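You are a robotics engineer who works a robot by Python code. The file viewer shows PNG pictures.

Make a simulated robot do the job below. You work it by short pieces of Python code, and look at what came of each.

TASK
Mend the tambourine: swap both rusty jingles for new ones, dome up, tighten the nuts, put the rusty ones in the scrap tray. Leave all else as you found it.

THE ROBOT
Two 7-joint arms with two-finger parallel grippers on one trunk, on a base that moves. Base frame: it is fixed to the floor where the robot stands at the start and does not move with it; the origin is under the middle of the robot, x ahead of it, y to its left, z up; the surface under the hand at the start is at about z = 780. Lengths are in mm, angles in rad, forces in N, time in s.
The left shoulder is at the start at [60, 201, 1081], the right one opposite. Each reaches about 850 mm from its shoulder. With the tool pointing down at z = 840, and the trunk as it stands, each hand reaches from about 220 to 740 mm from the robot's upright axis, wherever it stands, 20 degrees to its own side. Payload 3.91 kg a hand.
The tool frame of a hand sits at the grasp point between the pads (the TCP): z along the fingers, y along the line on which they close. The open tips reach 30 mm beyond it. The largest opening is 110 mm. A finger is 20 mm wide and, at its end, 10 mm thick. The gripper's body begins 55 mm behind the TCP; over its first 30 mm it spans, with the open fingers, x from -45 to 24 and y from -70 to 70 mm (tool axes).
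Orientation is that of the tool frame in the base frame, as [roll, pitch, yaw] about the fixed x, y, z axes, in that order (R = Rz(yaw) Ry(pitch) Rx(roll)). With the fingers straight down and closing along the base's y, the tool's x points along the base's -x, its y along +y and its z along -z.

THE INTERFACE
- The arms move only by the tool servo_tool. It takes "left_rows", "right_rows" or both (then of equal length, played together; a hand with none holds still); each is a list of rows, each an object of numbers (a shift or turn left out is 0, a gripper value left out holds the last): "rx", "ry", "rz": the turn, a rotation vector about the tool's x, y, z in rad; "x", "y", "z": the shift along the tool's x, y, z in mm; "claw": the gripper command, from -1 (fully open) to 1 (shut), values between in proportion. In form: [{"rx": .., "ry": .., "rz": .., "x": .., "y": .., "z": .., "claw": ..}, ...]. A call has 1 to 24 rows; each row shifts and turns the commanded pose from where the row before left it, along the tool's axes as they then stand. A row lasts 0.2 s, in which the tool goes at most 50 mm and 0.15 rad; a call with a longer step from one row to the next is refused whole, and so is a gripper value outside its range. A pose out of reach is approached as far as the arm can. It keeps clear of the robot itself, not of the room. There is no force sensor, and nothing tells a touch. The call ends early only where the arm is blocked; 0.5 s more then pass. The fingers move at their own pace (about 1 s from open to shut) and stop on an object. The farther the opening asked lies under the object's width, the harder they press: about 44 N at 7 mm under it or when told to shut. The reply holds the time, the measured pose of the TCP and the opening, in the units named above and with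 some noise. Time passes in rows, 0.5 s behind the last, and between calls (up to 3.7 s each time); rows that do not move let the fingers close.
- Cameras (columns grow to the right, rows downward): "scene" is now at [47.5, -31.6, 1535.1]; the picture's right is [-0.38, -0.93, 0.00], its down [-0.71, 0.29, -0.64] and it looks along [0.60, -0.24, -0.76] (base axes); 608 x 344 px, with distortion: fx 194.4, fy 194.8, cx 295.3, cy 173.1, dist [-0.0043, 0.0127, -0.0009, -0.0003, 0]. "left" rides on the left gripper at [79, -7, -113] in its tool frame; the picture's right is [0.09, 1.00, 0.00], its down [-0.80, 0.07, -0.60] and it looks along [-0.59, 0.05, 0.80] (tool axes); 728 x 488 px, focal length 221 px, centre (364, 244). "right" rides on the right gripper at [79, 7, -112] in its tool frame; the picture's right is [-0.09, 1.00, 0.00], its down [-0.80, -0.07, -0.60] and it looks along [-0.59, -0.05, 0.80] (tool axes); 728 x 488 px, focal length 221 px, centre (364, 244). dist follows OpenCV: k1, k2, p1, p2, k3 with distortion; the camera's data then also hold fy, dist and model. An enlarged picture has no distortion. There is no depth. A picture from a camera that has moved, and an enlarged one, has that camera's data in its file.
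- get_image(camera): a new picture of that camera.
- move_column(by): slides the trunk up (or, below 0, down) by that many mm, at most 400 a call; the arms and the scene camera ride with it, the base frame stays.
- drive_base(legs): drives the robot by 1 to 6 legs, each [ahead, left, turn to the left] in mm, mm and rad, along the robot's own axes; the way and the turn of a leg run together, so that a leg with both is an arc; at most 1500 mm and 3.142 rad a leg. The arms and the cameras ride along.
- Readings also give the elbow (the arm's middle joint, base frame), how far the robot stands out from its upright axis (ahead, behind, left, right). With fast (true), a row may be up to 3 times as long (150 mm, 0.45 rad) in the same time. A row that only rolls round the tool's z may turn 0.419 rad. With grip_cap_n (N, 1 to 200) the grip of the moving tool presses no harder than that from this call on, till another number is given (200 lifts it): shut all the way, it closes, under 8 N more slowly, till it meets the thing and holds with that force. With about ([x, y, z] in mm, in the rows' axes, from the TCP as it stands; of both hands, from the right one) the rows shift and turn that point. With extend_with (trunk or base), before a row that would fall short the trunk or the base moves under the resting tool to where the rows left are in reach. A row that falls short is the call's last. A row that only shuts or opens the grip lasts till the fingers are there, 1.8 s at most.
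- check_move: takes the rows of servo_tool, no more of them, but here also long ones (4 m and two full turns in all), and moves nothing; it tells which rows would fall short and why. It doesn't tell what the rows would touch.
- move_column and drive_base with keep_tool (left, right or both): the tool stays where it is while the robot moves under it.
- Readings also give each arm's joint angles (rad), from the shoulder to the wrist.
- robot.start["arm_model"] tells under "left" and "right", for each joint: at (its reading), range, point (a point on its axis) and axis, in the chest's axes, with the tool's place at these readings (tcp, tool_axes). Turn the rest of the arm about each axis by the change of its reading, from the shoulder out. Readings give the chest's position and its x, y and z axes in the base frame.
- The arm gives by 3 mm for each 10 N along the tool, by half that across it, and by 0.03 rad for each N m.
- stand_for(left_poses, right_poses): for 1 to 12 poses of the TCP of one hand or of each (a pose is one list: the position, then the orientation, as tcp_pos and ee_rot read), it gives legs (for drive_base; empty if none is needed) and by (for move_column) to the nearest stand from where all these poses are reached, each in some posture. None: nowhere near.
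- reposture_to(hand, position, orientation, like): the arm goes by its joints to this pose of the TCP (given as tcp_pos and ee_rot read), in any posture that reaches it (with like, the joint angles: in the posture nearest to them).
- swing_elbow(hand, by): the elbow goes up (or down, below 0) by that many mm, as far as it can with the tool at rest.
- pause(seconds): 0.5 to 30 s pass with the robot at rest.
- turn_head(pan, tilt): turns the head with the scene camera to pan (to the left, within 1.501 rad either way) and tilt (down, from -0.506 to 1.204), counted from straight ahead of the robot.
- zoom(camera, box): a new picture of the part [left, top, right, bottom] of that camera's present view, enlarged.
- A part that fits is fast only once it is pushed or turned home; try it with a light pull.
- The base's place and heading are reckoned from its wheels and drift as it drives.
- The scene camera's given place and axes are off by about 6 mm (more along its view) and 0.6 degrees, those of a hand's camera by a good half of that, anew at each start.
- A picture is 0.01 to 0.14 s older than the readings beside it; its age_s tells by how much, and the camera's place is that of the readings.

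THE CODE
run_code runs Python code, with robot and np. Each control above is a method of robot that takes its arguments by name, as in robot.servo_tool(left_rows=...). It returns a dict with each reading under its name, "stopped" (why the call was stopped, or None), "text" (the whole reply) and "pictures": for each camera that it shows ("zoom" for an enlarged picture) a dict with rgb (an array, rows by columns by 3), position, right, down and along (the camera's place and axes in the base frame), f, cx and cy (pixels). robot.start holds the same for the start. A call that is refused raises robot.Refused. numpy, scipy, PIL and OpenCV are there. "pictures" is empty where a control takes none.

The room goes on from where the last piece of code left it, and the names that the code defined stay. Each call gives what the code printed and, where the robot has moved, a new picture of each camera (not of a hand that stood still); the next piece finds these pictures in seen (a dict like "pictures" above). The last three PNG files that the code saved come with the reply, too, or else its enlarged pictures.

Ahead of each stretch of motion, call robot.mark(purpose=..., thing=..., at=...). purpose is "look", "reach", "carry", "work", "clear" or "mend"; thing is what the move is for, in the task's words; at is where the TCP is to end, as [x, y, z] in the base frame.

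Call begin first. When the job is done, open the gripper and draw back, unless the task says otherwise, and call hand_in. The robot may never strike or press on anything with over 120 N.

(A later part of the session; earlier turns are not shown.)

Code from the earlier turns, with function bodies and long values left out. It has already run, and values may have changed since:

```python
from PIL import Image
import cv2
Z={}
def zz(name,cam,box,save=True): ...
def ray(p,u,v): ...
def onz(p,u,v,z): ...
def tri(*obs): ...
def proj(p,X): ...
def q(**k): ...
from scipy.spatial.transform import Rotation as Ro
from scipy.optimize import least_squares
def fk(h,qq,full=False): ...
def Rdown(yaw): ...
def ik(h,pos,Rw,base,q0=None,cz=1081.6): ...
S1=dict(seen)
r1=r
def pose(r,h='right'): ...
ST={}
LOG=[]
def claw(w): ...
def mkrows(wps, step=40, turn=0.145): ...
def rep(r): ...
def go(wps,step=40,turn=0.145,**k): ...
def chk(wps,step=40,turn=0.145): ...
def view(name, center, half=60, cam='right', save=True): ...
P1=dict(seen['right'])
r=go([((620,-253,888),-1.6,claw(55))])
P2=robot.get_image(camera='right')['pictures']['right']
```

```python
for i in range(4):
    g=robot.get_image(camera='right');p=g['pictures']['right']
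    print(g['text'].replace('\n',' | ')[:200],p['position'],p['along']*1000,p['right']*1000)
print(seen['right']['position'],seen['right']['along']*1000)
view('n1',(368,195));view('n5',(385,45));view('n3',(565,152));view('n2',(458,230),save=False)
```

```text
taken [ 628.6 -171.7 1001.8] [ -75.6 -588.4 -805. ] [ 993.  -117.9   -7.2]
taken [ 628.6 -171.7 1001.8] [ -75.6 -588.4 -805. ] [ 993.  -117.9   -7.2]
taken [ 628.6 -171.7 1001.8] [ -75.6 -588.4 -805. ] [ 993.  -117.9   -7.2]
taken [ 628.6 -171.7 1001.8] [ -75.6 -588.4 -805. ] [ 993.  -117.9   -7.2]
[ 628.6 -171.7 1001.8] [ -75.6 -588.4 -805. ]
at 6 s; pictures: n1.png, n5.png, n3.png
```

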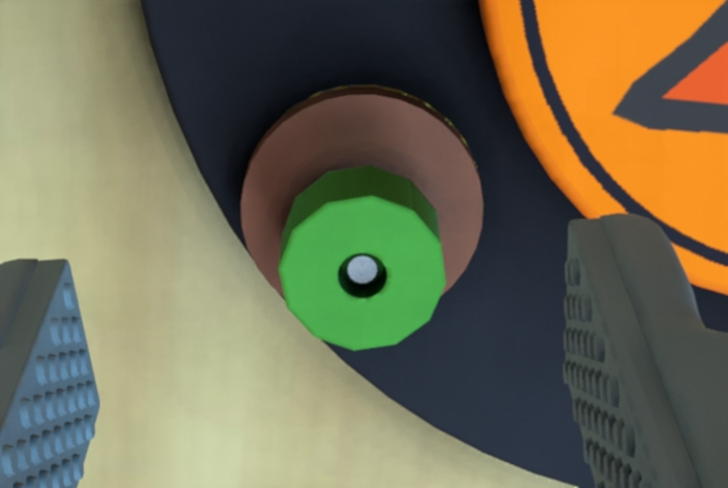

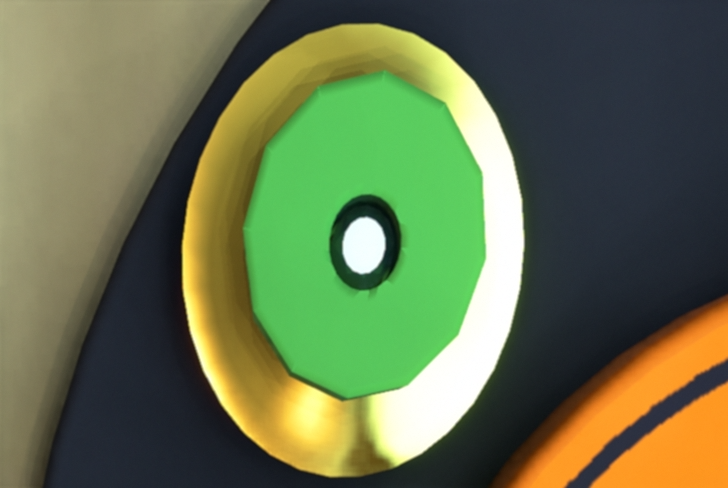

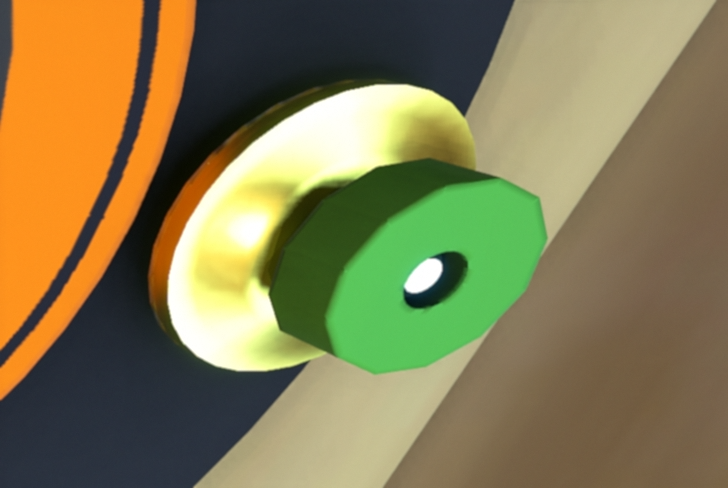

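```python
def totool(p):
    t,Rr=p['tcp'];q=dict(p)
    q['position']=Rr.T@(p['position']-t)
    for k in ['right','down','along']: q[k]=Rr.T@p[k]
    return q
for nm in ['m1','n1']:
    q=totool(Z[nm]);print(q['position'],q['right']*1000,q['down']*1000,q['along']*1000,q['f'])
q=totool(Z['n1'])
def ony(p,u,v,y):
    o,d=ray(p,u,v); return o+d*(y-o[1])/d[1]
for u,v in [(67,261),(99,405),(570,222),(564,370)]: print(onz(q,u,v,30))
q=totool(Z['m1'])
for u,v in [(101,266),(135,408)]: print(onz(q,u,v,30))
q=totool(Z['m2'])
for u,v in [(88,174),(81,298)]: print(onz(q,u,v,30))
def blob(p,u,v,rad=30,thr=None):
    im=p['rgb'].astype(float);g=im.min(2)
    yy,xx=np.mgrid[:g.shape[0],:g.shape[1]]
    m=(xx-u)**2+(yy-v)**2<rad**2
    t=thr or 0.62*g[int(v),int(u)]+0.1*g[m].min()
    from scipy import ndimage as ni
    lab,n=ni.label((g>t)&m);k=lab==lab[int(v),int(u)]
    return xx[k].mean(),yy[k].mean(),2*np.sqrt(k.sum()/np.pi)
def findpost(p,u,v): return blob(p,u,v)[:2]
for nm,u,v in [('m1',361,277),('n1',362,269),('m2',316,86),('n5',364,245),('m2',465,449),('n3',423,275)]: print(nm,blob(Z[nm],u,v,45))
print(tri((Z['m1'],*findpost(Z['m1'],361,277)),(Z['n1'],*findpost(Z['n1'],362,269))))
print(tri((Z['m2'],*findpost(Z['m2'],316,86)),(Z['n5'],*blob(Z['n5'],364,245,45)[:2])))
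Image.fromarray(Z['n2']['rgb']).save('n2.png')
```

```text
[  78.59    7.94 -113.44] [-90.86 995.9    0.57] [-801.91  -72.77 -593.01] [-590.52  -54.27  805.2 ] 1342.5
[  78.65    6.38 -112.89] [-90.27 995.92   0.45] [-800.92  -72.25 -594.34] [-591.88  -53.92  804.19] 1342.5
[ 16.1  -30.74  30.  ]
[ -3.06 -30.84  30.  ]
[15.66 26.64 30.  ]
[-3.3  26.14 30.  ]
[ 16.15 -36.71  30.  ]
[ -2.85 -37.04  30.  ]
[15.52 35.81 30.  ]
[-4.4  35.55 30.  ]
m1 (np.float64(361.1090573012939), np.float64(277.0184842883549), np.float64(26.245429958408437))
n1 (np.float64(361.8816), np.float64(269.0256), np.float64(28.209479177387816))
m2 (np.float64(314.44851258581235), np.float64(84.78718535469108), np.float64(23.58825303088947))
n5 (np.float64(363.4497863247863), np.float64(245.0438034188034), np.float64(48.821147341538634))
m2 (np.float64(464.2091836734694), np.float64(448.6683673469388), np.float64(15.797308339337176))
n3 (np.float64(423.50414201183435), np.float64(275.57278106508875), np.float64(32.80072278626208))
(array([ 620.75, -259.98,  813.79]), [1.27, 1.27])
(array([ 643.12, -156.71,  814.16]), [1.8, 1.8])
at 6 s; pictures: n2.png
```

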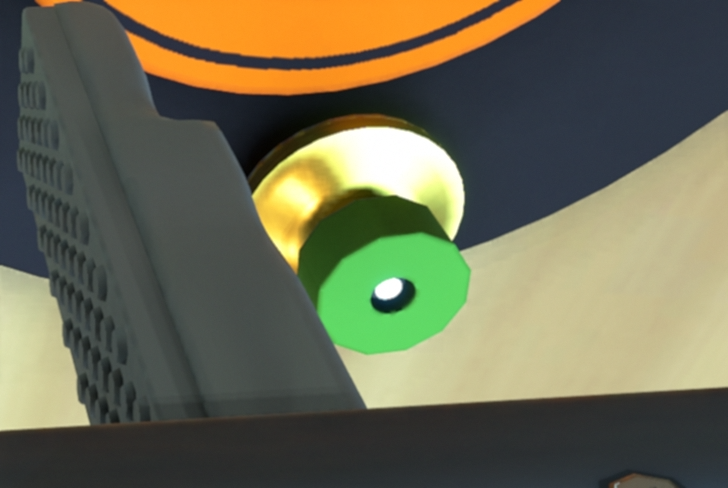

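```python
def mount(r,p,h='right'):
    t,Rr=pose(r,h);return Rr.T@(p['position']-t),np.array([Rr.T@p[k] for k in ['right','down','along']])
for nm,rr,pp in [('start',robot.start,robot.start['pictures']['right']),('r1',r1,S1['right']),('L0 m',LOG[0][2],Z['m']),('L0 seen',LOG[0][2],P1),('L0 m1',LOG[0][2],Z['m1']),('L1',LOG[1][2],P2)]:
    a,b=mount(rr,pp);print(nm,pp['position'],a,(b*1000).ravel().round(1))
print(LOG[0][2]['pictures'].keys(),r1['pictures'].keys())
for l in LOG:
    if 'right' in l[2]['pictures']:
        a,b=mount(l[2],l[2]['pictures']['right']);print(l[2]['pictures']['right']['position'],a,(b*1000).ravel().round(1))
```

```text
start [ 277.2 -305.7 1060.3] [  79.51    8.21 -112.92] [ -89.4  995.9   -0.5 -800.9  -72.1 -594.6 -592.3  -52.8  804. ]
r1 [ 392.9 -199.2 1060.5] [  78.68    6.2  -112.33] [ -85.8  996.4    0.7 -802.2  -68.7 -593.1 -590.9  -51.4  805.1]
L0 m [ 541.6 -205.  1018.3] [  78.59    7.94 -113.44] [ -90.9  995.9    0.6 -801.9  -72.8 -593.  -590.5  -54.3  805.2]
L0 seen [ 541.6 -205.  1018.3] [  78.59    7.94 -113.44] [ -90.9  995.9    0.6 -801.9  -72.8 -593.  -590.5  -54.3  805.2]
L0 m1 [ 541.6 -205.  1018.3] [  78.59    7.94 -113.44] [ -90.9  995.9    0.6 -801.9  -72.8 -593.  -590.5  -54.3  805.2]
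L1 [ 628.6 -171.7 1001.8] [  78.65    6.38 -112.89] [ -90.3  995.9    0.5 -800.9  -72.3 -594.3 -591.9  -53.9  804.2]
dict_keys([]) dict_keys([])
at 6 s; pictures: none, as the robot has not moved
```

```python
T0=np.array([78.9,7.2,-112.7])
B0=np.array([[-89.3,996.0,0.2],[-801.3,-71.7,-593.9],[-591.5,-53.2,804.5]])/1000
u_,s_,vt_=np.linalg.svd(B0);B0=u_@vt_      # rows: right, down, along in tool axes
def toolpose(p,wread=0.35):
    C=np.array([p['right'],p['down'],p['along']]);u_,s_,vt_=np.linalg.svd(C);C=u_@vt_
    Rr=C.T@B0;t=p['position']-Rr@T0
    if 'tcp' in p and wread>0:
        t2,R2=p['tcp'];t=t+(t2-t)*wread
        Rr=Ro.from_rotvec(wread*Ro.from_matrix(R2@Rr.T).as_rotvec()).as_matrix()@Rr
    return t,Rr
def nrm(p,u,v): return np.array([(u-p['cx'])/p['f'],(v-p['cy'])/p['f']])
VIEWS={'P1':toolpose(Z['m1']),'P2':toolpose(Z['n1'])}
OBS=[]  # view, point, normalised xy
def ob(vw,pt,nm,u,v,auto=True):
    if auto: u,v=blob(Z[nm],u,v,45)[:2]
    OBS.append((vw,pt,nrm(Z[nm],u,v)))
ob('P1',1,'m1',361,277);ob('P1',5,'m2',316,86);ob('P1',4,'m2',465,449)
ob('P2',1,'n1',362,269);ob('P2',5,'n5',364,245);ob('P2',3,'n3',423,275);ob('P2',2,'n2',388,289)
FING=[] # sx, sy, width, xy
def fo(nm,w,pts):
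    for (sx,sy),(u,v) in pts.items(): FING.append((sx,sy,w,nrm(Z[nm],u,v)))
fo('n1',55.0,{(1,-1):(67,261),(-1,-1):(99,405),(1,1):(570,222),(-1,1):(564,370)})
fo('m1',70.0,{(1,-1):(101,266),(-1,-1):(135,408)});fo('m2',70.0,{(1,1):(88,174),(-1,1):(81,298)})
fo('l',110.0,{(1,-1):(117,145),(-1,-1):(139,213),(1,1):(592,108),(-1,1):(582,180)})
CAL={}
def posts(x): 
    return {k:np.array([x[0]+x[2]*np.cos(x[3]+(k-1)*2*np.pi/5),x[1]+x[2]*np.sin(x[3]+(k-1)*2*np.pi/5),x[4]]) for k in range(1,6)}
def bundle(free=(),pr=True):
    vn=list(VIEWS)
    def unpack(x):
        Tm=T0+x[:3];Bm=B0@Ro.from_rotvec(x[3:6]/1000).as_matrix()
        P=posts(x[8:13]);o=13
        for f in free: P[f]=x[o:o+3];o+=3
        W={}
        for n in vn:
            t,Rr=VIEWS[n];W[n]=(t+x[o:o+3],Ro.from_rotvec(x[o+3:o+6]/1000).as_matrix()@Rr);o+=6
        return Tm,Bm,P,W
    def f(x):
        Tm,Bm,P,W=unpack(x);res=[]
        for vw,pt,xy in OBS:
            t,Rr=W[vw];c=Bm@(Rr.T@(P[pt]-t)-Tm);res+=list((c[:2]/c[2]-xy)/(0.0008 if pt in range(1,6) else 0.0015))
        for sx,sy,w,xy in FING:
            c=Bm@(np.array([sx*x[6],sy*(w/2+x[7]),30])-Tm);res+=list((c[:2]/c[2]-xy)/0.003)
        res+=list(x[:3]/3.5)+list(x[3:6]/6)+[(x[6]-9.7)/0.7,(x[7]-0.3)/0.7]
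        o=13+3*len(free)
        for n in vn: res+=list(x[o:o+3]/0.35)+list(x[o+3:o+6]/1.2);o+=6
        return np.array(res)
    x0=np.r_[np.zeros(6),10,0,695,-219,80,-2.7,828]
    for ff in free: x0=np.r_[x0,FREE0[ff]]
    x0=np.r_[x0,np.zeros(6*len(vn))]
    s=least_squares(f,x0);Tm,Bm,P,W=unpack(s.x)
    sd=np.sqrt(np.diag(np.linalg.inv(s.jac.T@s.jac)))
    CAL.update(T=Tm,B=Bm,P=P,W=W,x=s.x)
    if pr:
        print('cost',s.cost,'mount',s.x[:8],'sd',sd[:8]);print('pent',s.x[8:13],sd[8:13])
        for k in P: print(k,P[k])
        print('obs res',s.fun[:2*len(OBS)].round(1));print('fing res',s.fun[2*len(OBS):2*len(OBS)+2*len(FING)].round(1))
        print('view corr',s.x[13+3*len(free):].reshape(-1,6))
FREE0={}
bundle()
```

```text
cost 5.216138841330342 mount [-6.95  1.38  1.97 -3.73  3.72  4.48  9.48  0.71] sd [0.77 0.45 1.22 1.98 2.96 3.06 0.16 0.36]
pent [ 697.24 -225.02   82.13   -2.72  828.8 ] [0.98 0.48 0.85 0.   1.22]
1 [ 622.29 -258.62  828.8 ]
2 [ 706.03 -306.68  828.8 ]
3 [ 777.62 -241.9   828.8 ]
4 [ 738.13 -153.79  828.8 ]
5 [ 642.13 -164.12  828.8 ]
obs res [-0.1  0.1  0.1 -0.1  0.2 -0.2  0.1  0.   0.1 -0.  -0.2  0.1  0.1  0.1]
fing res [ 0.1  0.1  0.1  0.1 -0.4  0.1  0.4  0.4 -0.4  0.1  0.2  0.5 -0.3 -0.   0.  -1.2 -0.2 -0.1  0.3 -0.2 -0.2 -0.2 -0.1  0.4]
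view corr [[-0.05  0.18  0.06  0.17  0.05  0.38]
 [ 0.05 -0.18 -0.06 -0.18  0.17 -0.37]]
at 6 s; pictures: none, as the robot has not moved
```

```python
def cc(p,vw=None):
    t,Rr=CAL['W'][vw] if vw else toolpose(p)
    q=dict(p);q['position']=t+Rr@CAL['T']
    C=CAL['B']@Rr.T;q['right'],q['down'],q['along']=C;q['tool']=(t,Rr);return q
def circ_fit(obs,c0,fixxy=False):
    # obs: list of (cam,[(u,v)..]); horizontal circle
    def f(x):
        c=np.r_[c0[:2],x[0]] if fixxy else x[:3];r_=x[-1];res=[]
        for p,pts in obs:
            for u,v in pts: res.append(np.linalg.norm((onz(p,u,v,c[2])-c)[:2])-r_)
        return res
    s=least_squares(f,[c0[2],15] if fixxy else list(c0)+[15]);return s.x,np.abs(s.fun).max()
A=cc(Z['m1'],'P1');Bv=cc(Z['n1'],'P2');P=CAL['P']
nA=[(343,213),(381,213),(414,231),(434,263),(435,300),(416,332),(384,349),(346,349),(311,332),(289,301),(287,263),(308,231)]
nB=[(332,203),(373,195),(413,209),(439,240),(446,280),(430,319),(397,345),(355,350),(313,337),(285,305),(278,264),(296,226)]
print('nut top',circ_fit([(A,nA),(Bv,nB)],P[1]),circ_fit([(A,nA),(Bv,nB)],P[1],True))
zt=circ_fit([(A,nA),(Bv,nB)],P[1],True)[0][0]
for p,pts in [(A,nA),(Bv,nB)]:
    X=np.array([onz(p,u,v,zt) for u,v in pts])-P[1];print((np.degrees(np.arctan2(X[:,1],X[:,0]))%30).round(0))
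print('nut bottom edge',circ_fit([(A,[(342,184),(380,184),(413,201),(307,202)]),(Bv,[(331,171),(371,165),(410,179),(297,195)])],P[1],True))
print('jingle rim top',circ_fit([(A,[(256,215),(275,160),(320,124),(368,116),(420,130),(460,170),(478,225),(462,280)]),(Bv,[(241,205),(262,145),(310,106),(362,94),(420,107),(465,148),(484,205),(468,265)])],P[1]))
print('jingle rim top',circ_fit([(A,[(256,215),(275,160),(320,124),(368,116),(420,130),(460,170),(478,225),(462,280)]),(Bv,[(241,205),(262,145),(310,106),(362,94),(420,107),(465,148),(484,205),(468,265)])],P[1],True))
def draw(p,name,circs,scale=1):
    im=p['rgb'].copy()
    if scale!=1: im=cv2.resize(im,None,fx=scale,fy=scale,interpolation=cv2.INTER_CUBIC)
    for c,r_,col in circs:
        a=np.linspace(0,2*np.pi,72,endpoint=False)
        for uv in proj(p,np.array(c)+r_*np.c_[np.cos(a),np.sin(a),0*a]):
            cv2.circle(im,tuple(int(round(k)) for k in (uv+.5)*scale-.5),1,col,-1)
    Image.fromarray(im).save(name+'.png')
view('n3b',(562,150),40)
view('n2b',(458,228),40)
```

```text
nut top (array([ 622.32, -258.44,  831.24,   11.49]), np.float64(0.35522812971925966)) (array([830.97,  11.5 ]), np.float64(0.31328157407596535))
[13. 15. 18. 19. 19. 18. 19. 19. 18. 17. 15. 14.]
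[15. 17. 19. 21. 21. 19. 19. 19. 17. 16. 15. 14.]
nut bottom edge (array([820.97,  11.87]), np.float64(0.17914677421718217))
jingle rim top (array([ 622.32, -258.61,  810.24,   18.09]), np.float64(0.25874552499382375))
jingle rim top (array([810.27,  18.09]), np.float64(0.2567445887471784))
at 6 s; pictures: n3b.png, n2b.png
```

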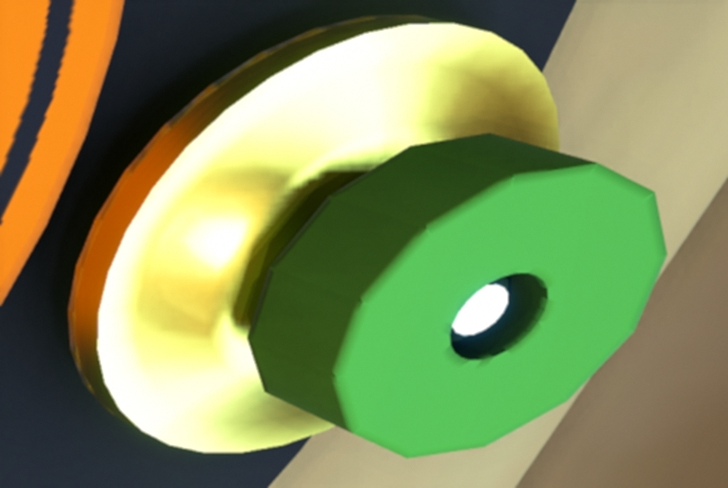

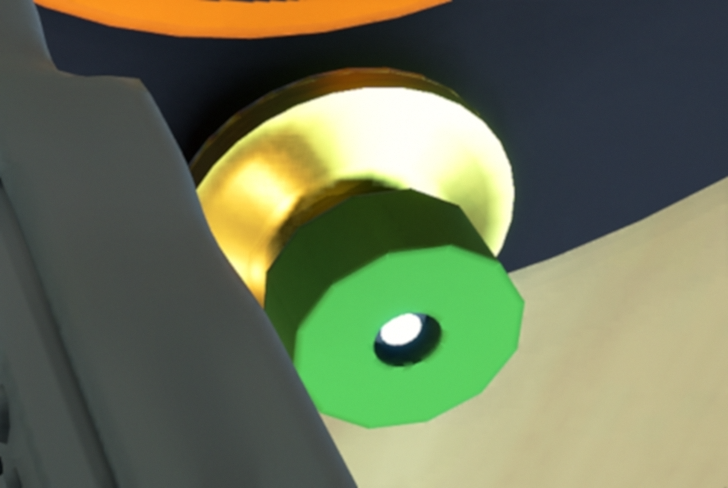

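```python
def zfor(p,u,v,c,r_,z0):
    from scipy.optimize import brentq
    return least_squares(lambda z:[np.linalg.norm((onz(p,u,v,z[0])-c)[:2])-r_],[z0]).x[0]
N3=cc(Z['n3b'],'P2')
print('rim top',[round(zfor(N3,u,v,P[3],18.09,810),1) for u,v in [(170,140),(250,72),(120,230),(330,36)]])
print('rim bottom',[round(zfor(N3,u,v,P[3],18.09,806),1) for u,v in [(150,133),(235,63),(97,226),(320,26)]])
print('nut bot',[round(zfor(N3,u,v,P[3],11.5,820),1) for u,v in [(330,195),(412,147),(270,268),(249,342)]])
print('nut top',[round(zfor(N3,u,v,P[3],11.5,830),1) for u,v in [(426,226),(510,176),(361,303),(334,377)]])
big=cv2.resize(Z['n3b']['rgb'][20:320,50:400],None,fx=2.4,fy=2.4,interpolation=cv2.INTER_CUBIC)
big=(255*(big/255.)**0.55).astype(np.uint8)
Image.fromarray(big).save('big.png')
C1=cc(P1,'P1');C2=cc(P2,'P2');M2=cc(Z['m2'],'P1');N5=cc(Z['n5'],'P2');M=cc(dict(Z['m'],tcp=P1['tcp']),'P1')
ctr=np.r_[CAL['x'][8:10],800]
print('nose',tri((M2,86,426),(C2,471,142.5)))
print('disc',circ_fit([(M2,[(440,0),(490,60),(520,140),(529,230),(515,330)]),(A,[(172,370),(190,270),(235,160),(300,60)]),(Bv,[(160,80),(200,175),(400,410),(500,462)]),(N3,[(575,0),(548,78),(280,470)])],ctr))
M3=cc(Z['m3'],'P1')
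print('holes',[np.linalg.norm((onz(Bv,u,v,831)-P[1])[:2]) for u,v in [(338,275),(387,275),(362,253),(362,297)]],'post',[np.linalg.norm((onz(Bv,u,v,828.8)-P[1])[:2]) for u,v in [(347,269),(377,269)]])
view('w1',(130,130),130,save=True)
```

```text
rim top [np.float64(808.0), np.float64(807.9), np.float64(809.5), np.float64(808.6)]
rim bottom [np.float64(805.1), np.float64(805.2), np.float64(806.5), np.float64(805.9)]
nut bot [np.float64(819.8), np.float64(820.1), np.float64(819.9), np.float64(820.0)]
nut top [np.float64(830.5), np.float64(830.5), np.float64(830.7), np.float64(830.5)]
nose (array([ 706.83, -227.18,  812.3 ]), [0.19, 0.19])
disc (array([ 696.89, -224.97,  798.19,  103.83]), np.float64(1.1049492859850574))
holes [np.float64(3.28316042853234), np.float64(3.4065763721851003), np.float64(3.375834571485325), np.float64(3.141690591092029)] post [np.float64(2.0658482362537005), np.float64(2.0671517676975415)]
at 6 s; pictures: big.png, w1.png
```

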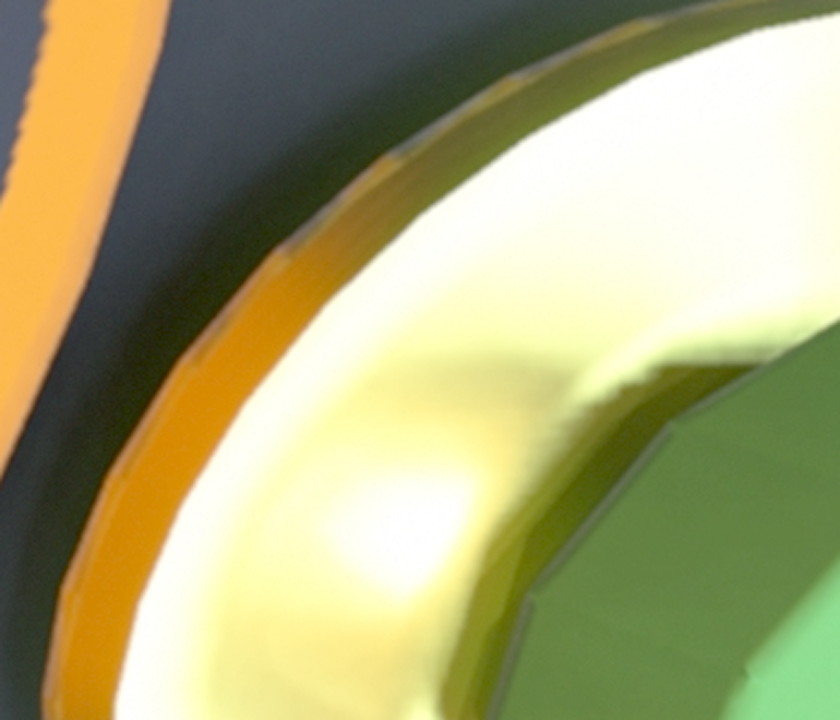

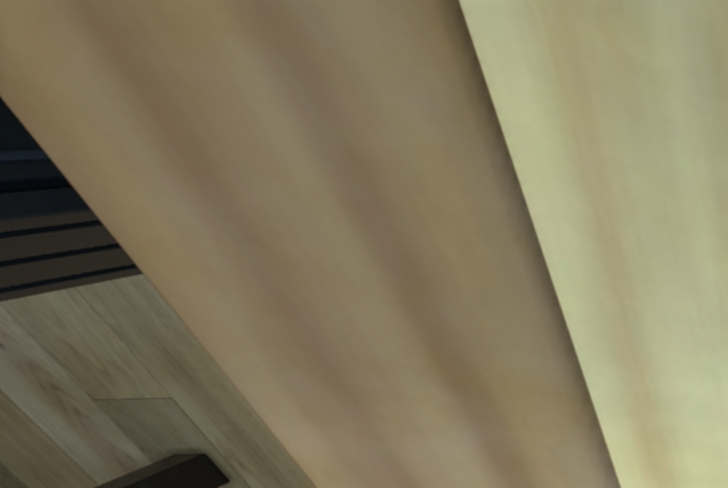

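```python
# undo my re-basing: the commanded pose persists between calls
pm,Rm=pose(LOG[0][2]);dR=Rdown(-0.4)@Rm.T
ST['p']=ST['p']+(LOG[0][0]-pm);ST['R']=dR@ST['R']
Y0=np.radians(-177.5)
chk([((622.3,-258.6,868),Y0,None),((622.3,-258.6,851.5),Y0,None),((622.3,-258.6,851.5),Y0+2*np.pi,None)])
r=go([((622.3,-258.6,868),Y0,claw(36))])
print([l for l in r['text'].split('\n') if 'allow' in l])
def snap(name,center=(364,205),half=60):
    p=view(name,center,half);t,Rr=toolpose(p,0);print(name,'cam-based tcp',t,'err',t-ST['p'],(Ro.from_matrix(Rr@ST['R'].T).as_rotvec()*1000).round(0));return p
snap('p1')
```

```text
every row is in reach
t 9.0 tcp [ 621.5 -258.   868.6] err [-0.8  0.6  0.6] rot err mrad [ 4. -2.  4.] yaw -3.098 w 36.3 q [ 0.02  0.84 -0.85  1.52  0.43  0.81  2.66] stop None
["right joints allow a turn about the tool's z of: [0.698, -6.283]"]
p1 cam-based tcp [ 621.69 -259.39  869.07] err [-0.61 -0.79  1.07] [ 2. -0.  5.]
at 9 s; pictures: scene, right, p1.png
```

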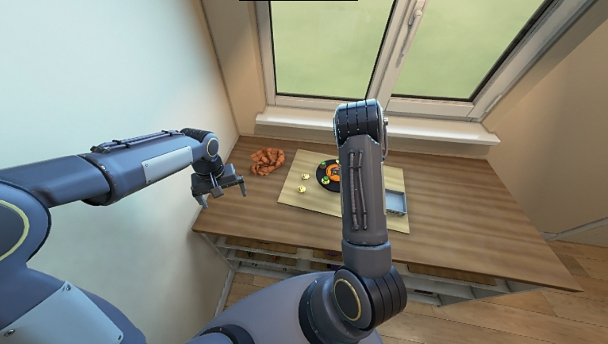

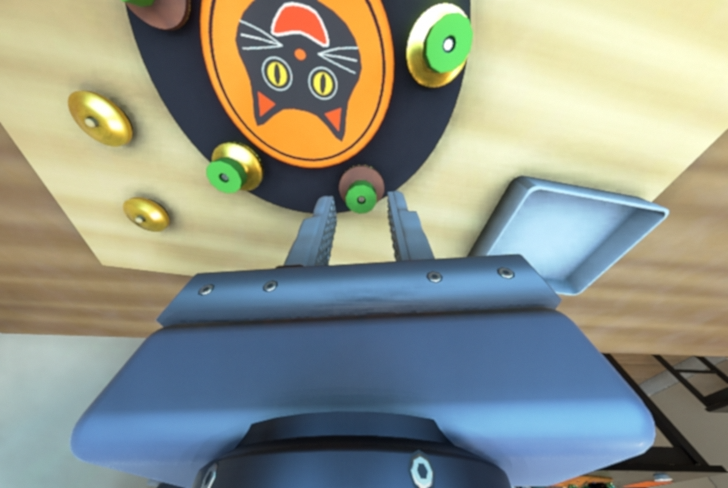

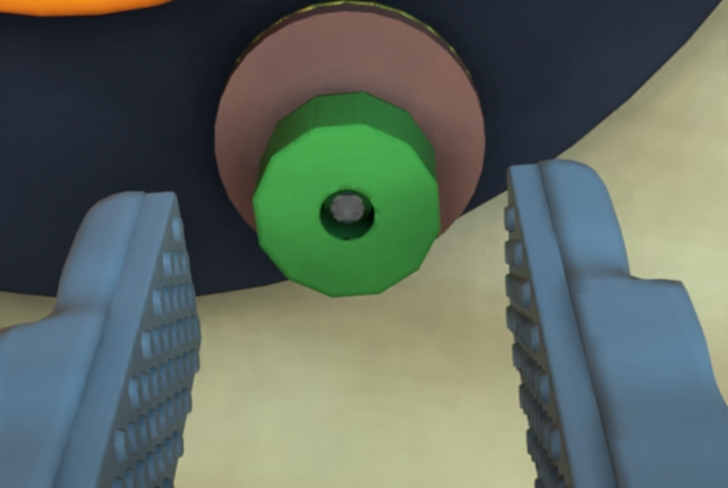

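```python
P3=dict(seen['right']);P3['tcp']=pose(ST['r']);Z['P3']=P3;Z['P1']=P1;Z['P2']=P2
view('p5',(230,170),save=False);view('p2',(445,45),save=False)
view('pa',(125,225),70);view('pb',(100,120));view('pt',(575,235),125)
VIEWS['P3']=toolpose(Z['p1'])
OBS.append(('P3',1,nrm(Z['p1'],347.5,207.5)))
for nm,k in [('p5',5),('p2',2)]:
    uv=proj(cc(Z[nm]),P[k]);b=blob(Z[nm],*uv,25);print(nm,uv,b);OBS.append(('P3',k,nrm(Z[nm],*b[:2])))
fo('p1',36.0,{(1,-1):(175,192),(-1,-1):(200,345),(1,1):(509,166),(-1,1):(507,322)})
bundle()
```

```text
p5 [332.46 293.24] (np.float64(335.6706231454006), np.float64(285.2927794263106), np.float64(35.878199226372125))
p2 [383.75 249.29] (np.float64(381.9808342728298), np.float64(247.9763246899662), np.float64(47.5260660307602))
cost 10.657910621163989 mount [-6.93  1.49  1.34 -4.13  1.67  4.58  9.63  0.83] sd [0.67 0.38 0.99 1.67 2.7  2.94 0.14 0.26]
pent [ 697.92 -224.96   82.72   -2.72  827.61] [0.61 0.38 0.59 0.   0.65]
1 [ 622.41 -258.73  827.61]
2 [ 706.71 -307.21  827.61]
3 [ 778.86 -242.02  827.61]
4 [ 739.16 -153.25  827.61]
5 [ 642.47 -163.58  827.61]
obs res [ 0.2 -0.3 -0.1 -0.1  0.1  0.2  0.2 -0.5  0.3  0.  -0.5  0.1  0.2  0.2 -0.4  0.8  0.3  0.4  0.1 -0.6]
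fing res [-0.1  0.   0.   0.4 -0.4 -0.   0.4  0.8 -0.5  0.   0.2  0.8 -0.4 -0.1 -0.  -0.9 -0.2 -0.2  0.5  0.1 -0.4 -0.2 -0.4  0.8 -0.3  0.5  0.1 -1.1 -0.5
  0.5  0.9 -0.9]
view corr [[-0.12  0.21 -0.06  0.27  0.01  0.01]
 [ 0.16 -0.12 -0.37 -0.17  0.41 -0.93]
 [-0.04 -0.08  0.43 -0.17 -0.12  0.94]]
at 9 s; pictures: pa.png, pb.png, pt.png
```

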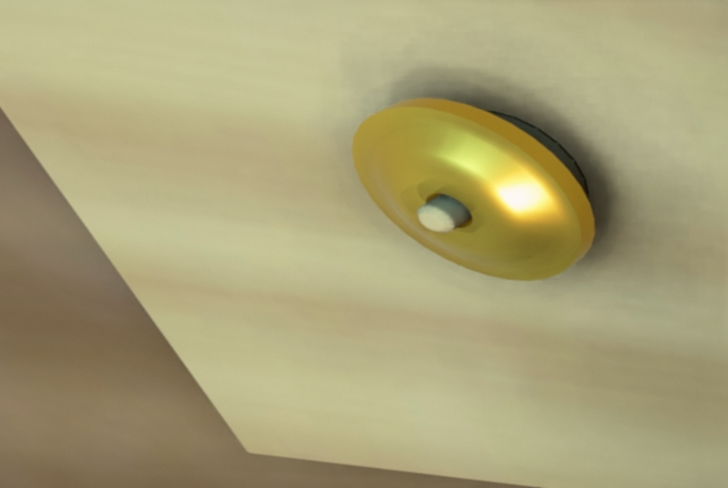

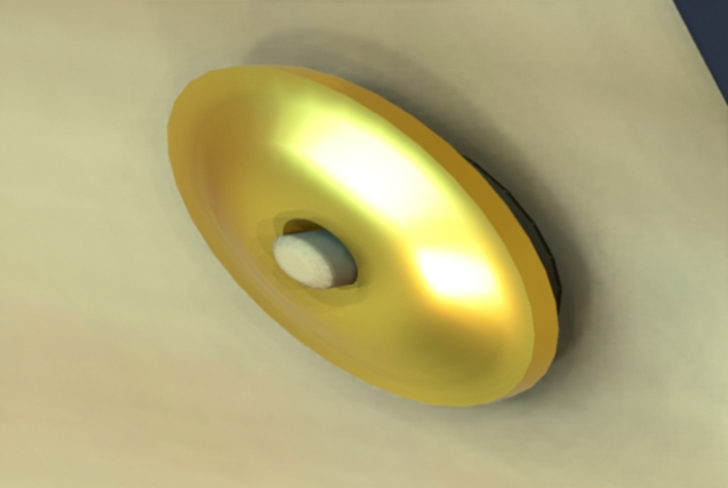

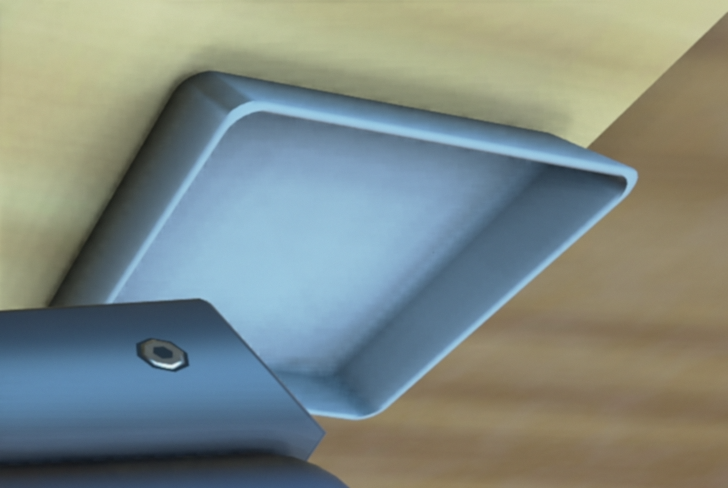

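```python
P=CAL['P']
M3=cc(Z['m3'],'P1');PA=cc(Z['pa'],'P3');PB=cc(Z['pb'],'P3');PT=cc(Z['pt'],'P3');C1=cc(P1,'P1');C2=cc(P2,'P2');C3=cc(P3,'P3')
pegA=tri((M3,421,77),(PA,436,218));pegB=tri((M3,340,397),(PB,302,260));print(pegA,pegB)
print('rimA',circ_fit([(PA,[(353,150),(372,117),(410,106),(470,119),(530,155),(575,205),(586,245),(565,273),(520,279),(460,262),(400,225),(365,185)]),(M3,[(321,120),(330,75),(355,35),(360,169),(400,155),(440,115),(468,70),(479,25)])],pegA[0]))
print('rimB',circ_fit([(PB,[(168,135),(185,85),(225,67),(300,76),(380,118),(450,180),(505,255),(533,330),(515,387),(460,406),(400,395),(310,345),(225,260),(182,190)]),(M3,[(268,415),(280,380),(310,350),(350,335),(380,345),(386,372),(365,415),(300,447),(275,437)])],pegB[0]))
print('holeB',circ_fit([(PB,[(283,228),(297,219),(325,228),(350,254),(357,275),(345,286)])],pegB[0]))
print('board corner',tri((PA,247,452),(cc(dict(S1['right'],tcp=pose(r1))),0,0))[1])
for z in [780,786,790]:
    print(z,'board edge P3',onz(PA,247,452,z),onz(PA,0,107,z),'P1',onz(M3,727,15,z),onz(M3,518,487,z), 'corner near right',onz(C1,1,98,z),onz(cc(dict(S1['right'],tcp=pose(r1))),58,249,z))
print('tray corners',tri((PT,236,110),(C1,250,243)),tri((PT,635,176),(C1,163,265)),tri((PT,372,416),(C1,73,186)))
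print('tray foot',tri((PT,200,73),(C1,256,231)))
print(onz(C1,180,149,813))
```

```text
(array([597.37, -51.37, 804.49]), [0.03, 0.03]) (array([676.33, -67.51, 803.86]), [0.4, 0.4])
rimA (array([597.01, -51.3 , 796.48,  18.09]), np.float64(0.6244086640272748))
rimB (array([676.81, -67.6 , 797.19,  18.01]), np.float64(0.7844962559603168))
holeB (array([ 693.79, -264.41,  980.77,    0.  ]), np.float64(7.381662339460234e-06))
board corner [130.63, 130.63]
780 board edge P3 [523.03  64.16 780.  ] [610.45  46.15 780.  ] P1 [627.46  39.52 780.  ] [762.89  12.14 780.  ] corner near right [ 408.65 -501.43  780.  ] [ 776.65 -575.7   780.  ]
786 board edge P3 [528.14  54.34 786.  ] [612.94  36.87 786.  ] P1 [625.45  33.29 786.  ] [757.45   6.6  786.  ] corner near right [ 412.19 -493.95  786.  ] [ 768.52 -567.51  786.  ]
790 board edge P3 [531.54  47.79 790.  ] [614.6   30.69 790.  ] P1 [624.11  29.14 790.  ] [753.82   2.9  790.  ] corner near right [ 414.55 -488.96  790.  ] [ 763.1  -562.05  790.  ]
tray corners (array([ 620.35, -392.17,  813.43]), [0.45, 0.45]) (array([ 596.08, -515.07,  812.44]), [0.99, 0.99]) (array([ 489.79, -498.96,  809.86]), [0.83, 0.83])
tray foot (array([ 620.16, -398.24,  784.55]), [0.61, 0.61])
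[ 516.65 -371.23  813.  ]
at 9 s; pictures: none, as the robot has not moved
```

```python
N1=np.array([622.9,-258.6,850.0])
robot.mark(purpose='reach',thing='nut of the near rusty jingle',at=list(N1))
r=go([(N1,Y0,None,2),(N1,Y0,1.0)],grip_cap_n=40)
snap('q1',(364,215))
robot.mark(purpose='work',thing='nut of the near rusty jingle',at=list(N1))
r=go([(N1,Y0+0.55,None)])
snap('q2',(364,215))
```

```text
t 10.5 tcp [ 621.6 -259.2  851.5] err [-1.3 -0.6  1.5] rot err mrad [1. 1. 2.] yaw -3.098 w 21.0 q [ 0.05  0.87 -0.83  1.51  0.45  0.78  2.65] stop None
q1 cam-based tcp [ 621.57 -259.72  850.2 ] err [-1.33 -1.12  0.2 ] [0. 2. 3.]
t 11.7 tcp [ 621.7 -258.9  850.6] err [-1.2 -0.3  0.6] rot err mrad [-2. -3.  1.] yaw -2.548 w 20.2 q [ 0.11  0.83 -0.71  1.52  0.31  0.74  2.2 ] stop None
q2 cam-based tcp [ 621.95 -259.29  851.15] err [-0.95 -0.69  1.15] [-5. -2.  1.]
at 12 s; pictures: scene, right, q1.png, q2.png
```

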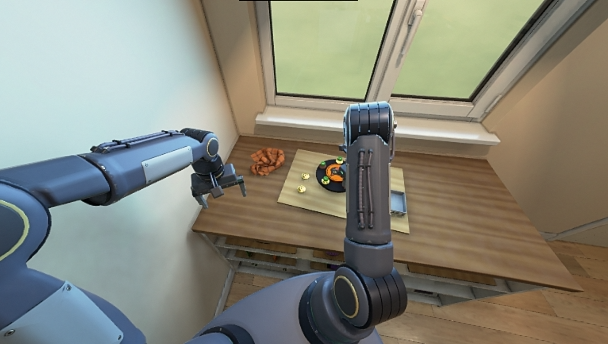

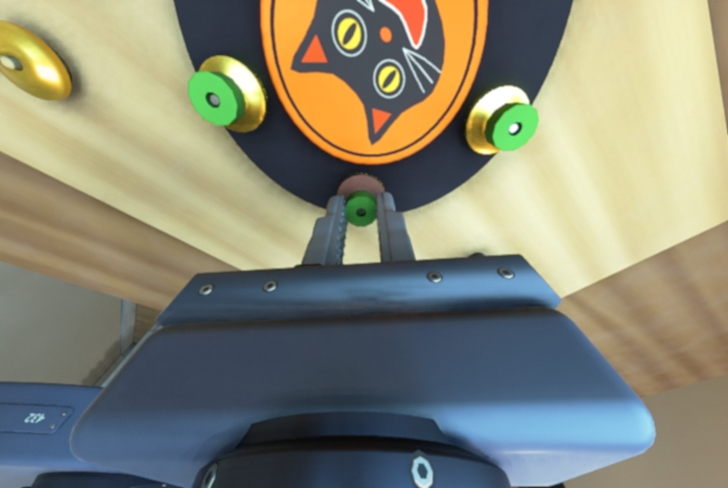

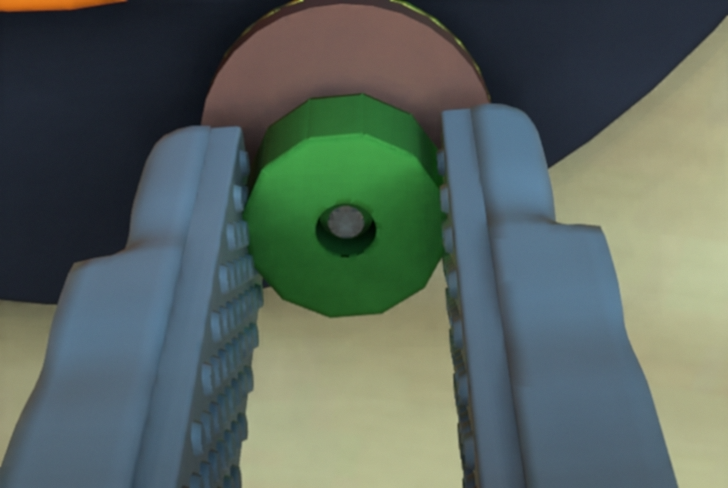

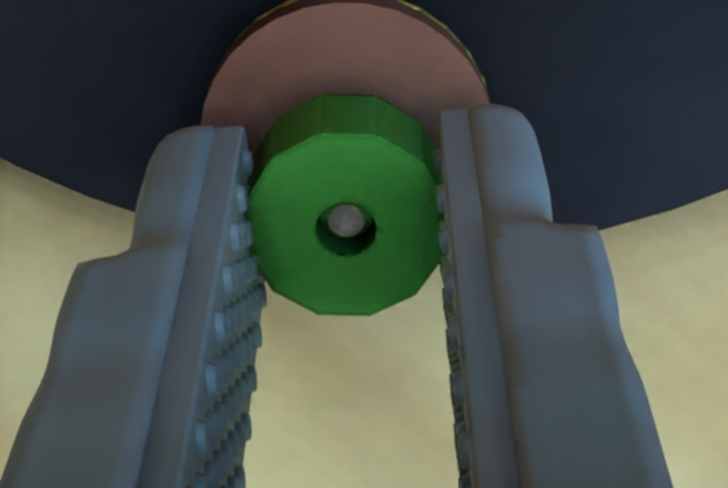

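```python
def postcheck(ks,tag='',save=False):
    full=robot.get_image(camera='right')['pictures']['right'];full['tcp']=pose(ST['r']);c=cc(full);out={}
    for k in ks:
        X=CAL['P'][k]; q=X-c['position']
        if q@c['along']<=0: continue
        u,v=proj(c,X)
        if not(20<u<708 and 15<v<250): continue
        p=view('pc%d'%k,(u,v),save=save);cp=cc(p)
        im=p['rgb'].astype(float);g=(im[...,1]>1.35*im[...,0])&(im[...,1]>1.25*im[...,2])&(im[...,1]>45)
        from scipy import ndimage as ni
        uv=proj(cp,X);f=ni.binary_fill_holes(ni.binary_closing(g,iterations=2))&~g
        br=f&(im.min(2)>55)&(np.ptp(im,axis=2)<45);lab,n=ni.label(br)
        if n==0: print(k,'not found');continue
        sz=ni.sum(br,lab,range(1,n+1));cy,cx=ni.center_of_mass(lab==1+np.argmax(sz))
        Y=onz(cp,cx,cy,X[2]);print(tag,'post',k,Y,'shift',(Y-X)[:2]);out[k]=(p,cx,cy)
    return out
postcheck([2,3,4,5])
```

```text
post 2 [ 707.42 -307.2   827.61] shift [0.71 0.01]
 post 5 [ 641.81 -163.04  827.61] shift [-0.66  0.53]
at 12 s; pictures: 066_zoom.png, 067_zoom.png
```

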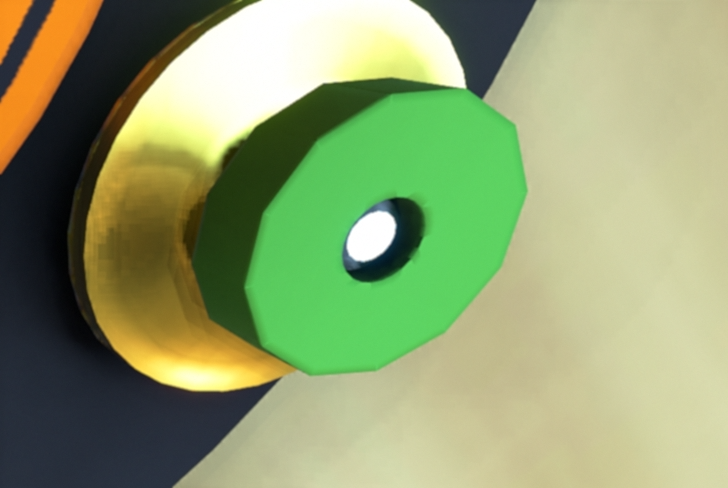

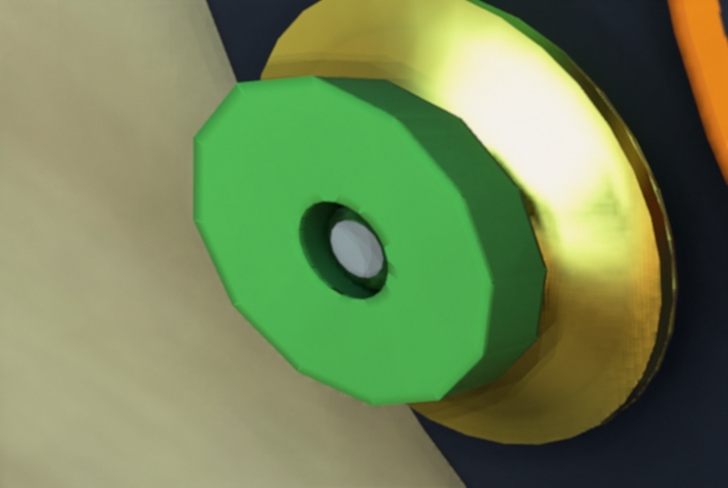

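```python
r=go([(N1,Y0+np.pi,None)],turn=0.3)
snap('q3',(364,215))
o=postcheck([2,3,4,5],save=False)
Image.fromarray(Z['q3']['rgb']).save('q3.png')
```

```text
t 13.9 tcp [ 622.  -259.3  851. ] err [-0.9 -0.7  1. ] rot err mrad [4. 1. 1.] yaw 0.044 w 20.2 q [ 0.51  0.71 -0.08  1.51 -0.35  0.76  0.07] stop None
q3 cam-based tcp [ 621.57 -259.71  850.4 ] err [-1.33 -1.11  0.4 ] [ 4. -0.  3.]
 post 5 [ 640.14 -164.11  827.61] shift [-2.33 -0.53]
at 14 s; pictures: scene, right, q3.png
```

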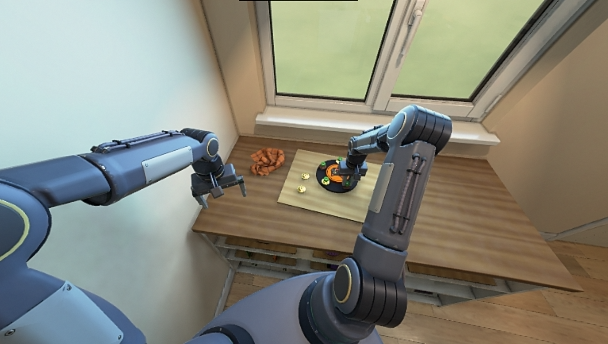

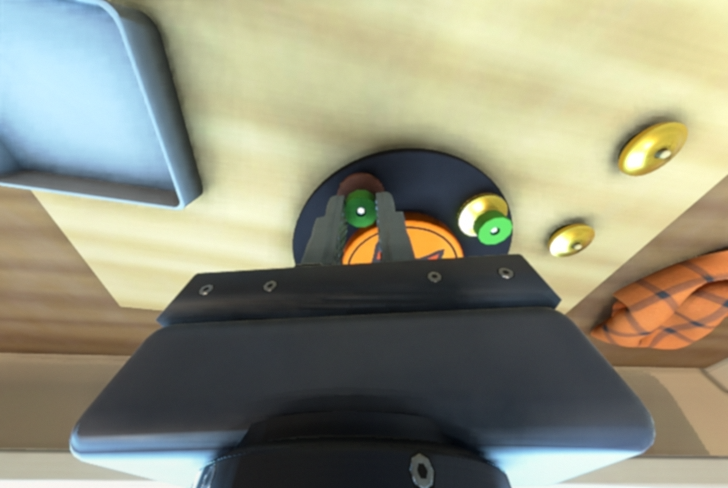

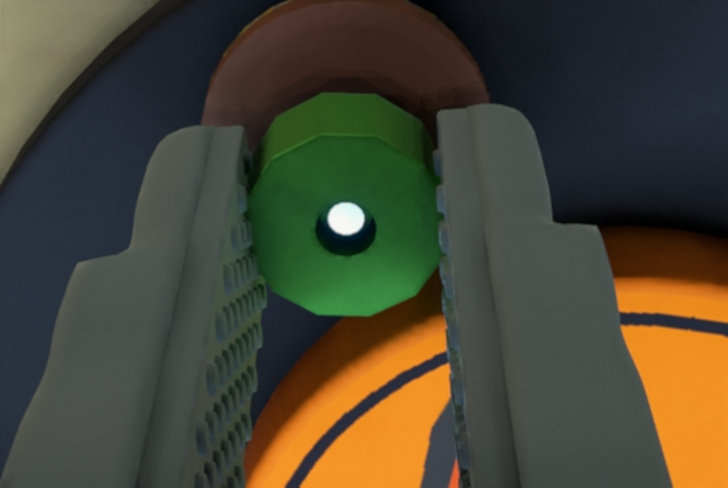

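```python
view('q3a',(655,150),save=False);view('q3b',(572,240),save=False)
for nm,X in [('q3a',pegA[0]),('q3b',pegB[0])]: print(nm,proj(cc(Z[nm]),X))
def stack(names,box,out,sc=2.0,gam=0.6):
    ims=[cv2.resize(Z[n]['rgb'][box[1]:box[3],box[0]:box[2]],None,fx=sc,fy=sc,interpolation=cv2.INTER_CUBIC) for n in names]
    Image.fromarray((255*(np.hstack(ims)/255.)**gam).astype(np.uint8)).save(out+'.png')
stack(['q1','q2','q3'],(235,80,460,330),'cmp',2.0)
for nm,X in [('q3a',pegA[0]),('q3b',pegB[0])]: draw(cc(Z[nm]),nm,[(X,2.3,(255,0,0))])
```

```text
q3a [428.91 264.14]
q3b [402.15 281.24]
at 14 s; pictures: cmp.png, q3a.png, q3b.png
```

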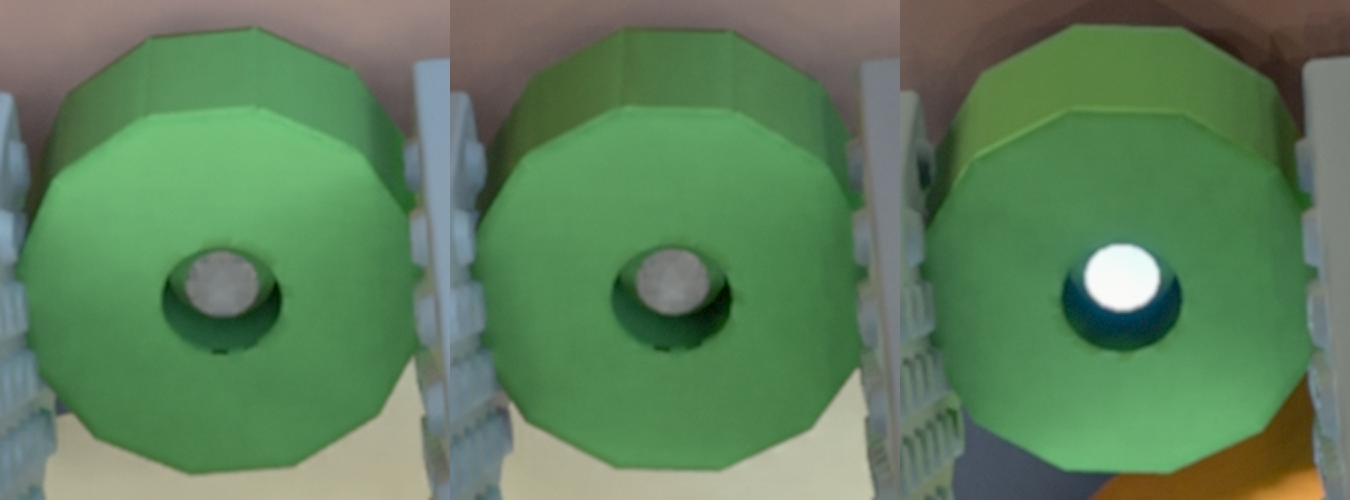

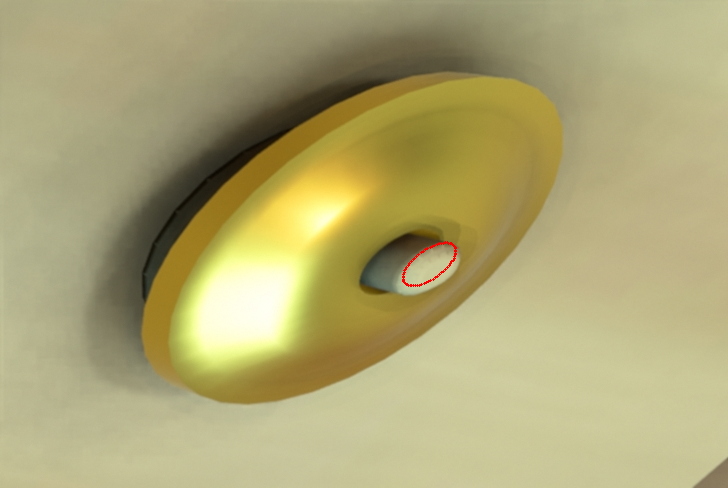

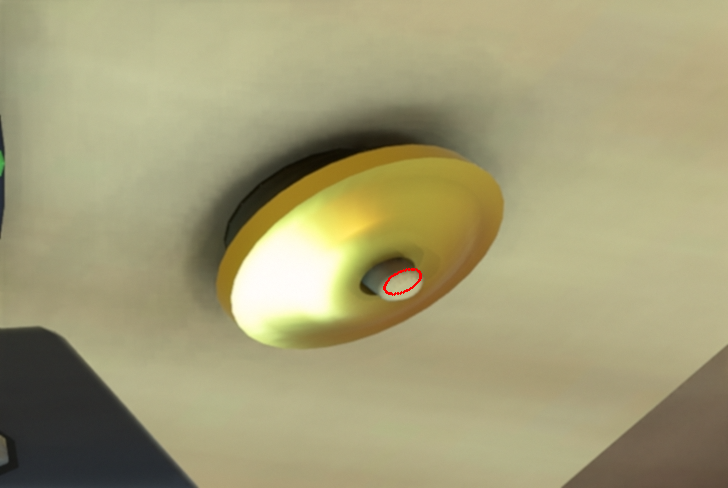

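```python
draw(cc(Z['pc5']),'pc5',[(CAL['P'][5],2.1,(255,0,0))])
r=go([(N1,Y0+2*np.pi,None)],turn=0.3)
print([l for l in r['text'].split('\n') if 'allow' in l])
snap('q4',(364,215))
o=postcheck([2,3,4,5],save=False)
stack(['q1','q3','q4'],(235,80,460,330),'cmp',2.0)
```

```text
t 16.7 tcp [ 621.  -260.4  852.2] err [-1.9 -1.8  2.2] rot err mrad [-4.  2.  5.] yaw 3.185 w 20.2 q [ 0.92  0.78  0.56  1.51 -0.9   0.95 -2.72] stop None
["right joints allow a turn about the tool's z of: [6.283, -0.349]"]
q4 cam-based tcp [ 621.98 -259.7   852.06] err [-0.92 -1.1   2.06] [-4.  2.  8.]
 post 2 [ 707.65 -307.    827.61] shift [0.95 0.21]
 post 5 [ 640.27 -163.55  827.61] shift [-2.2   0.03]
at 17 s; pictures: scene, right, pc5.png, q4.png, cmp.png
```

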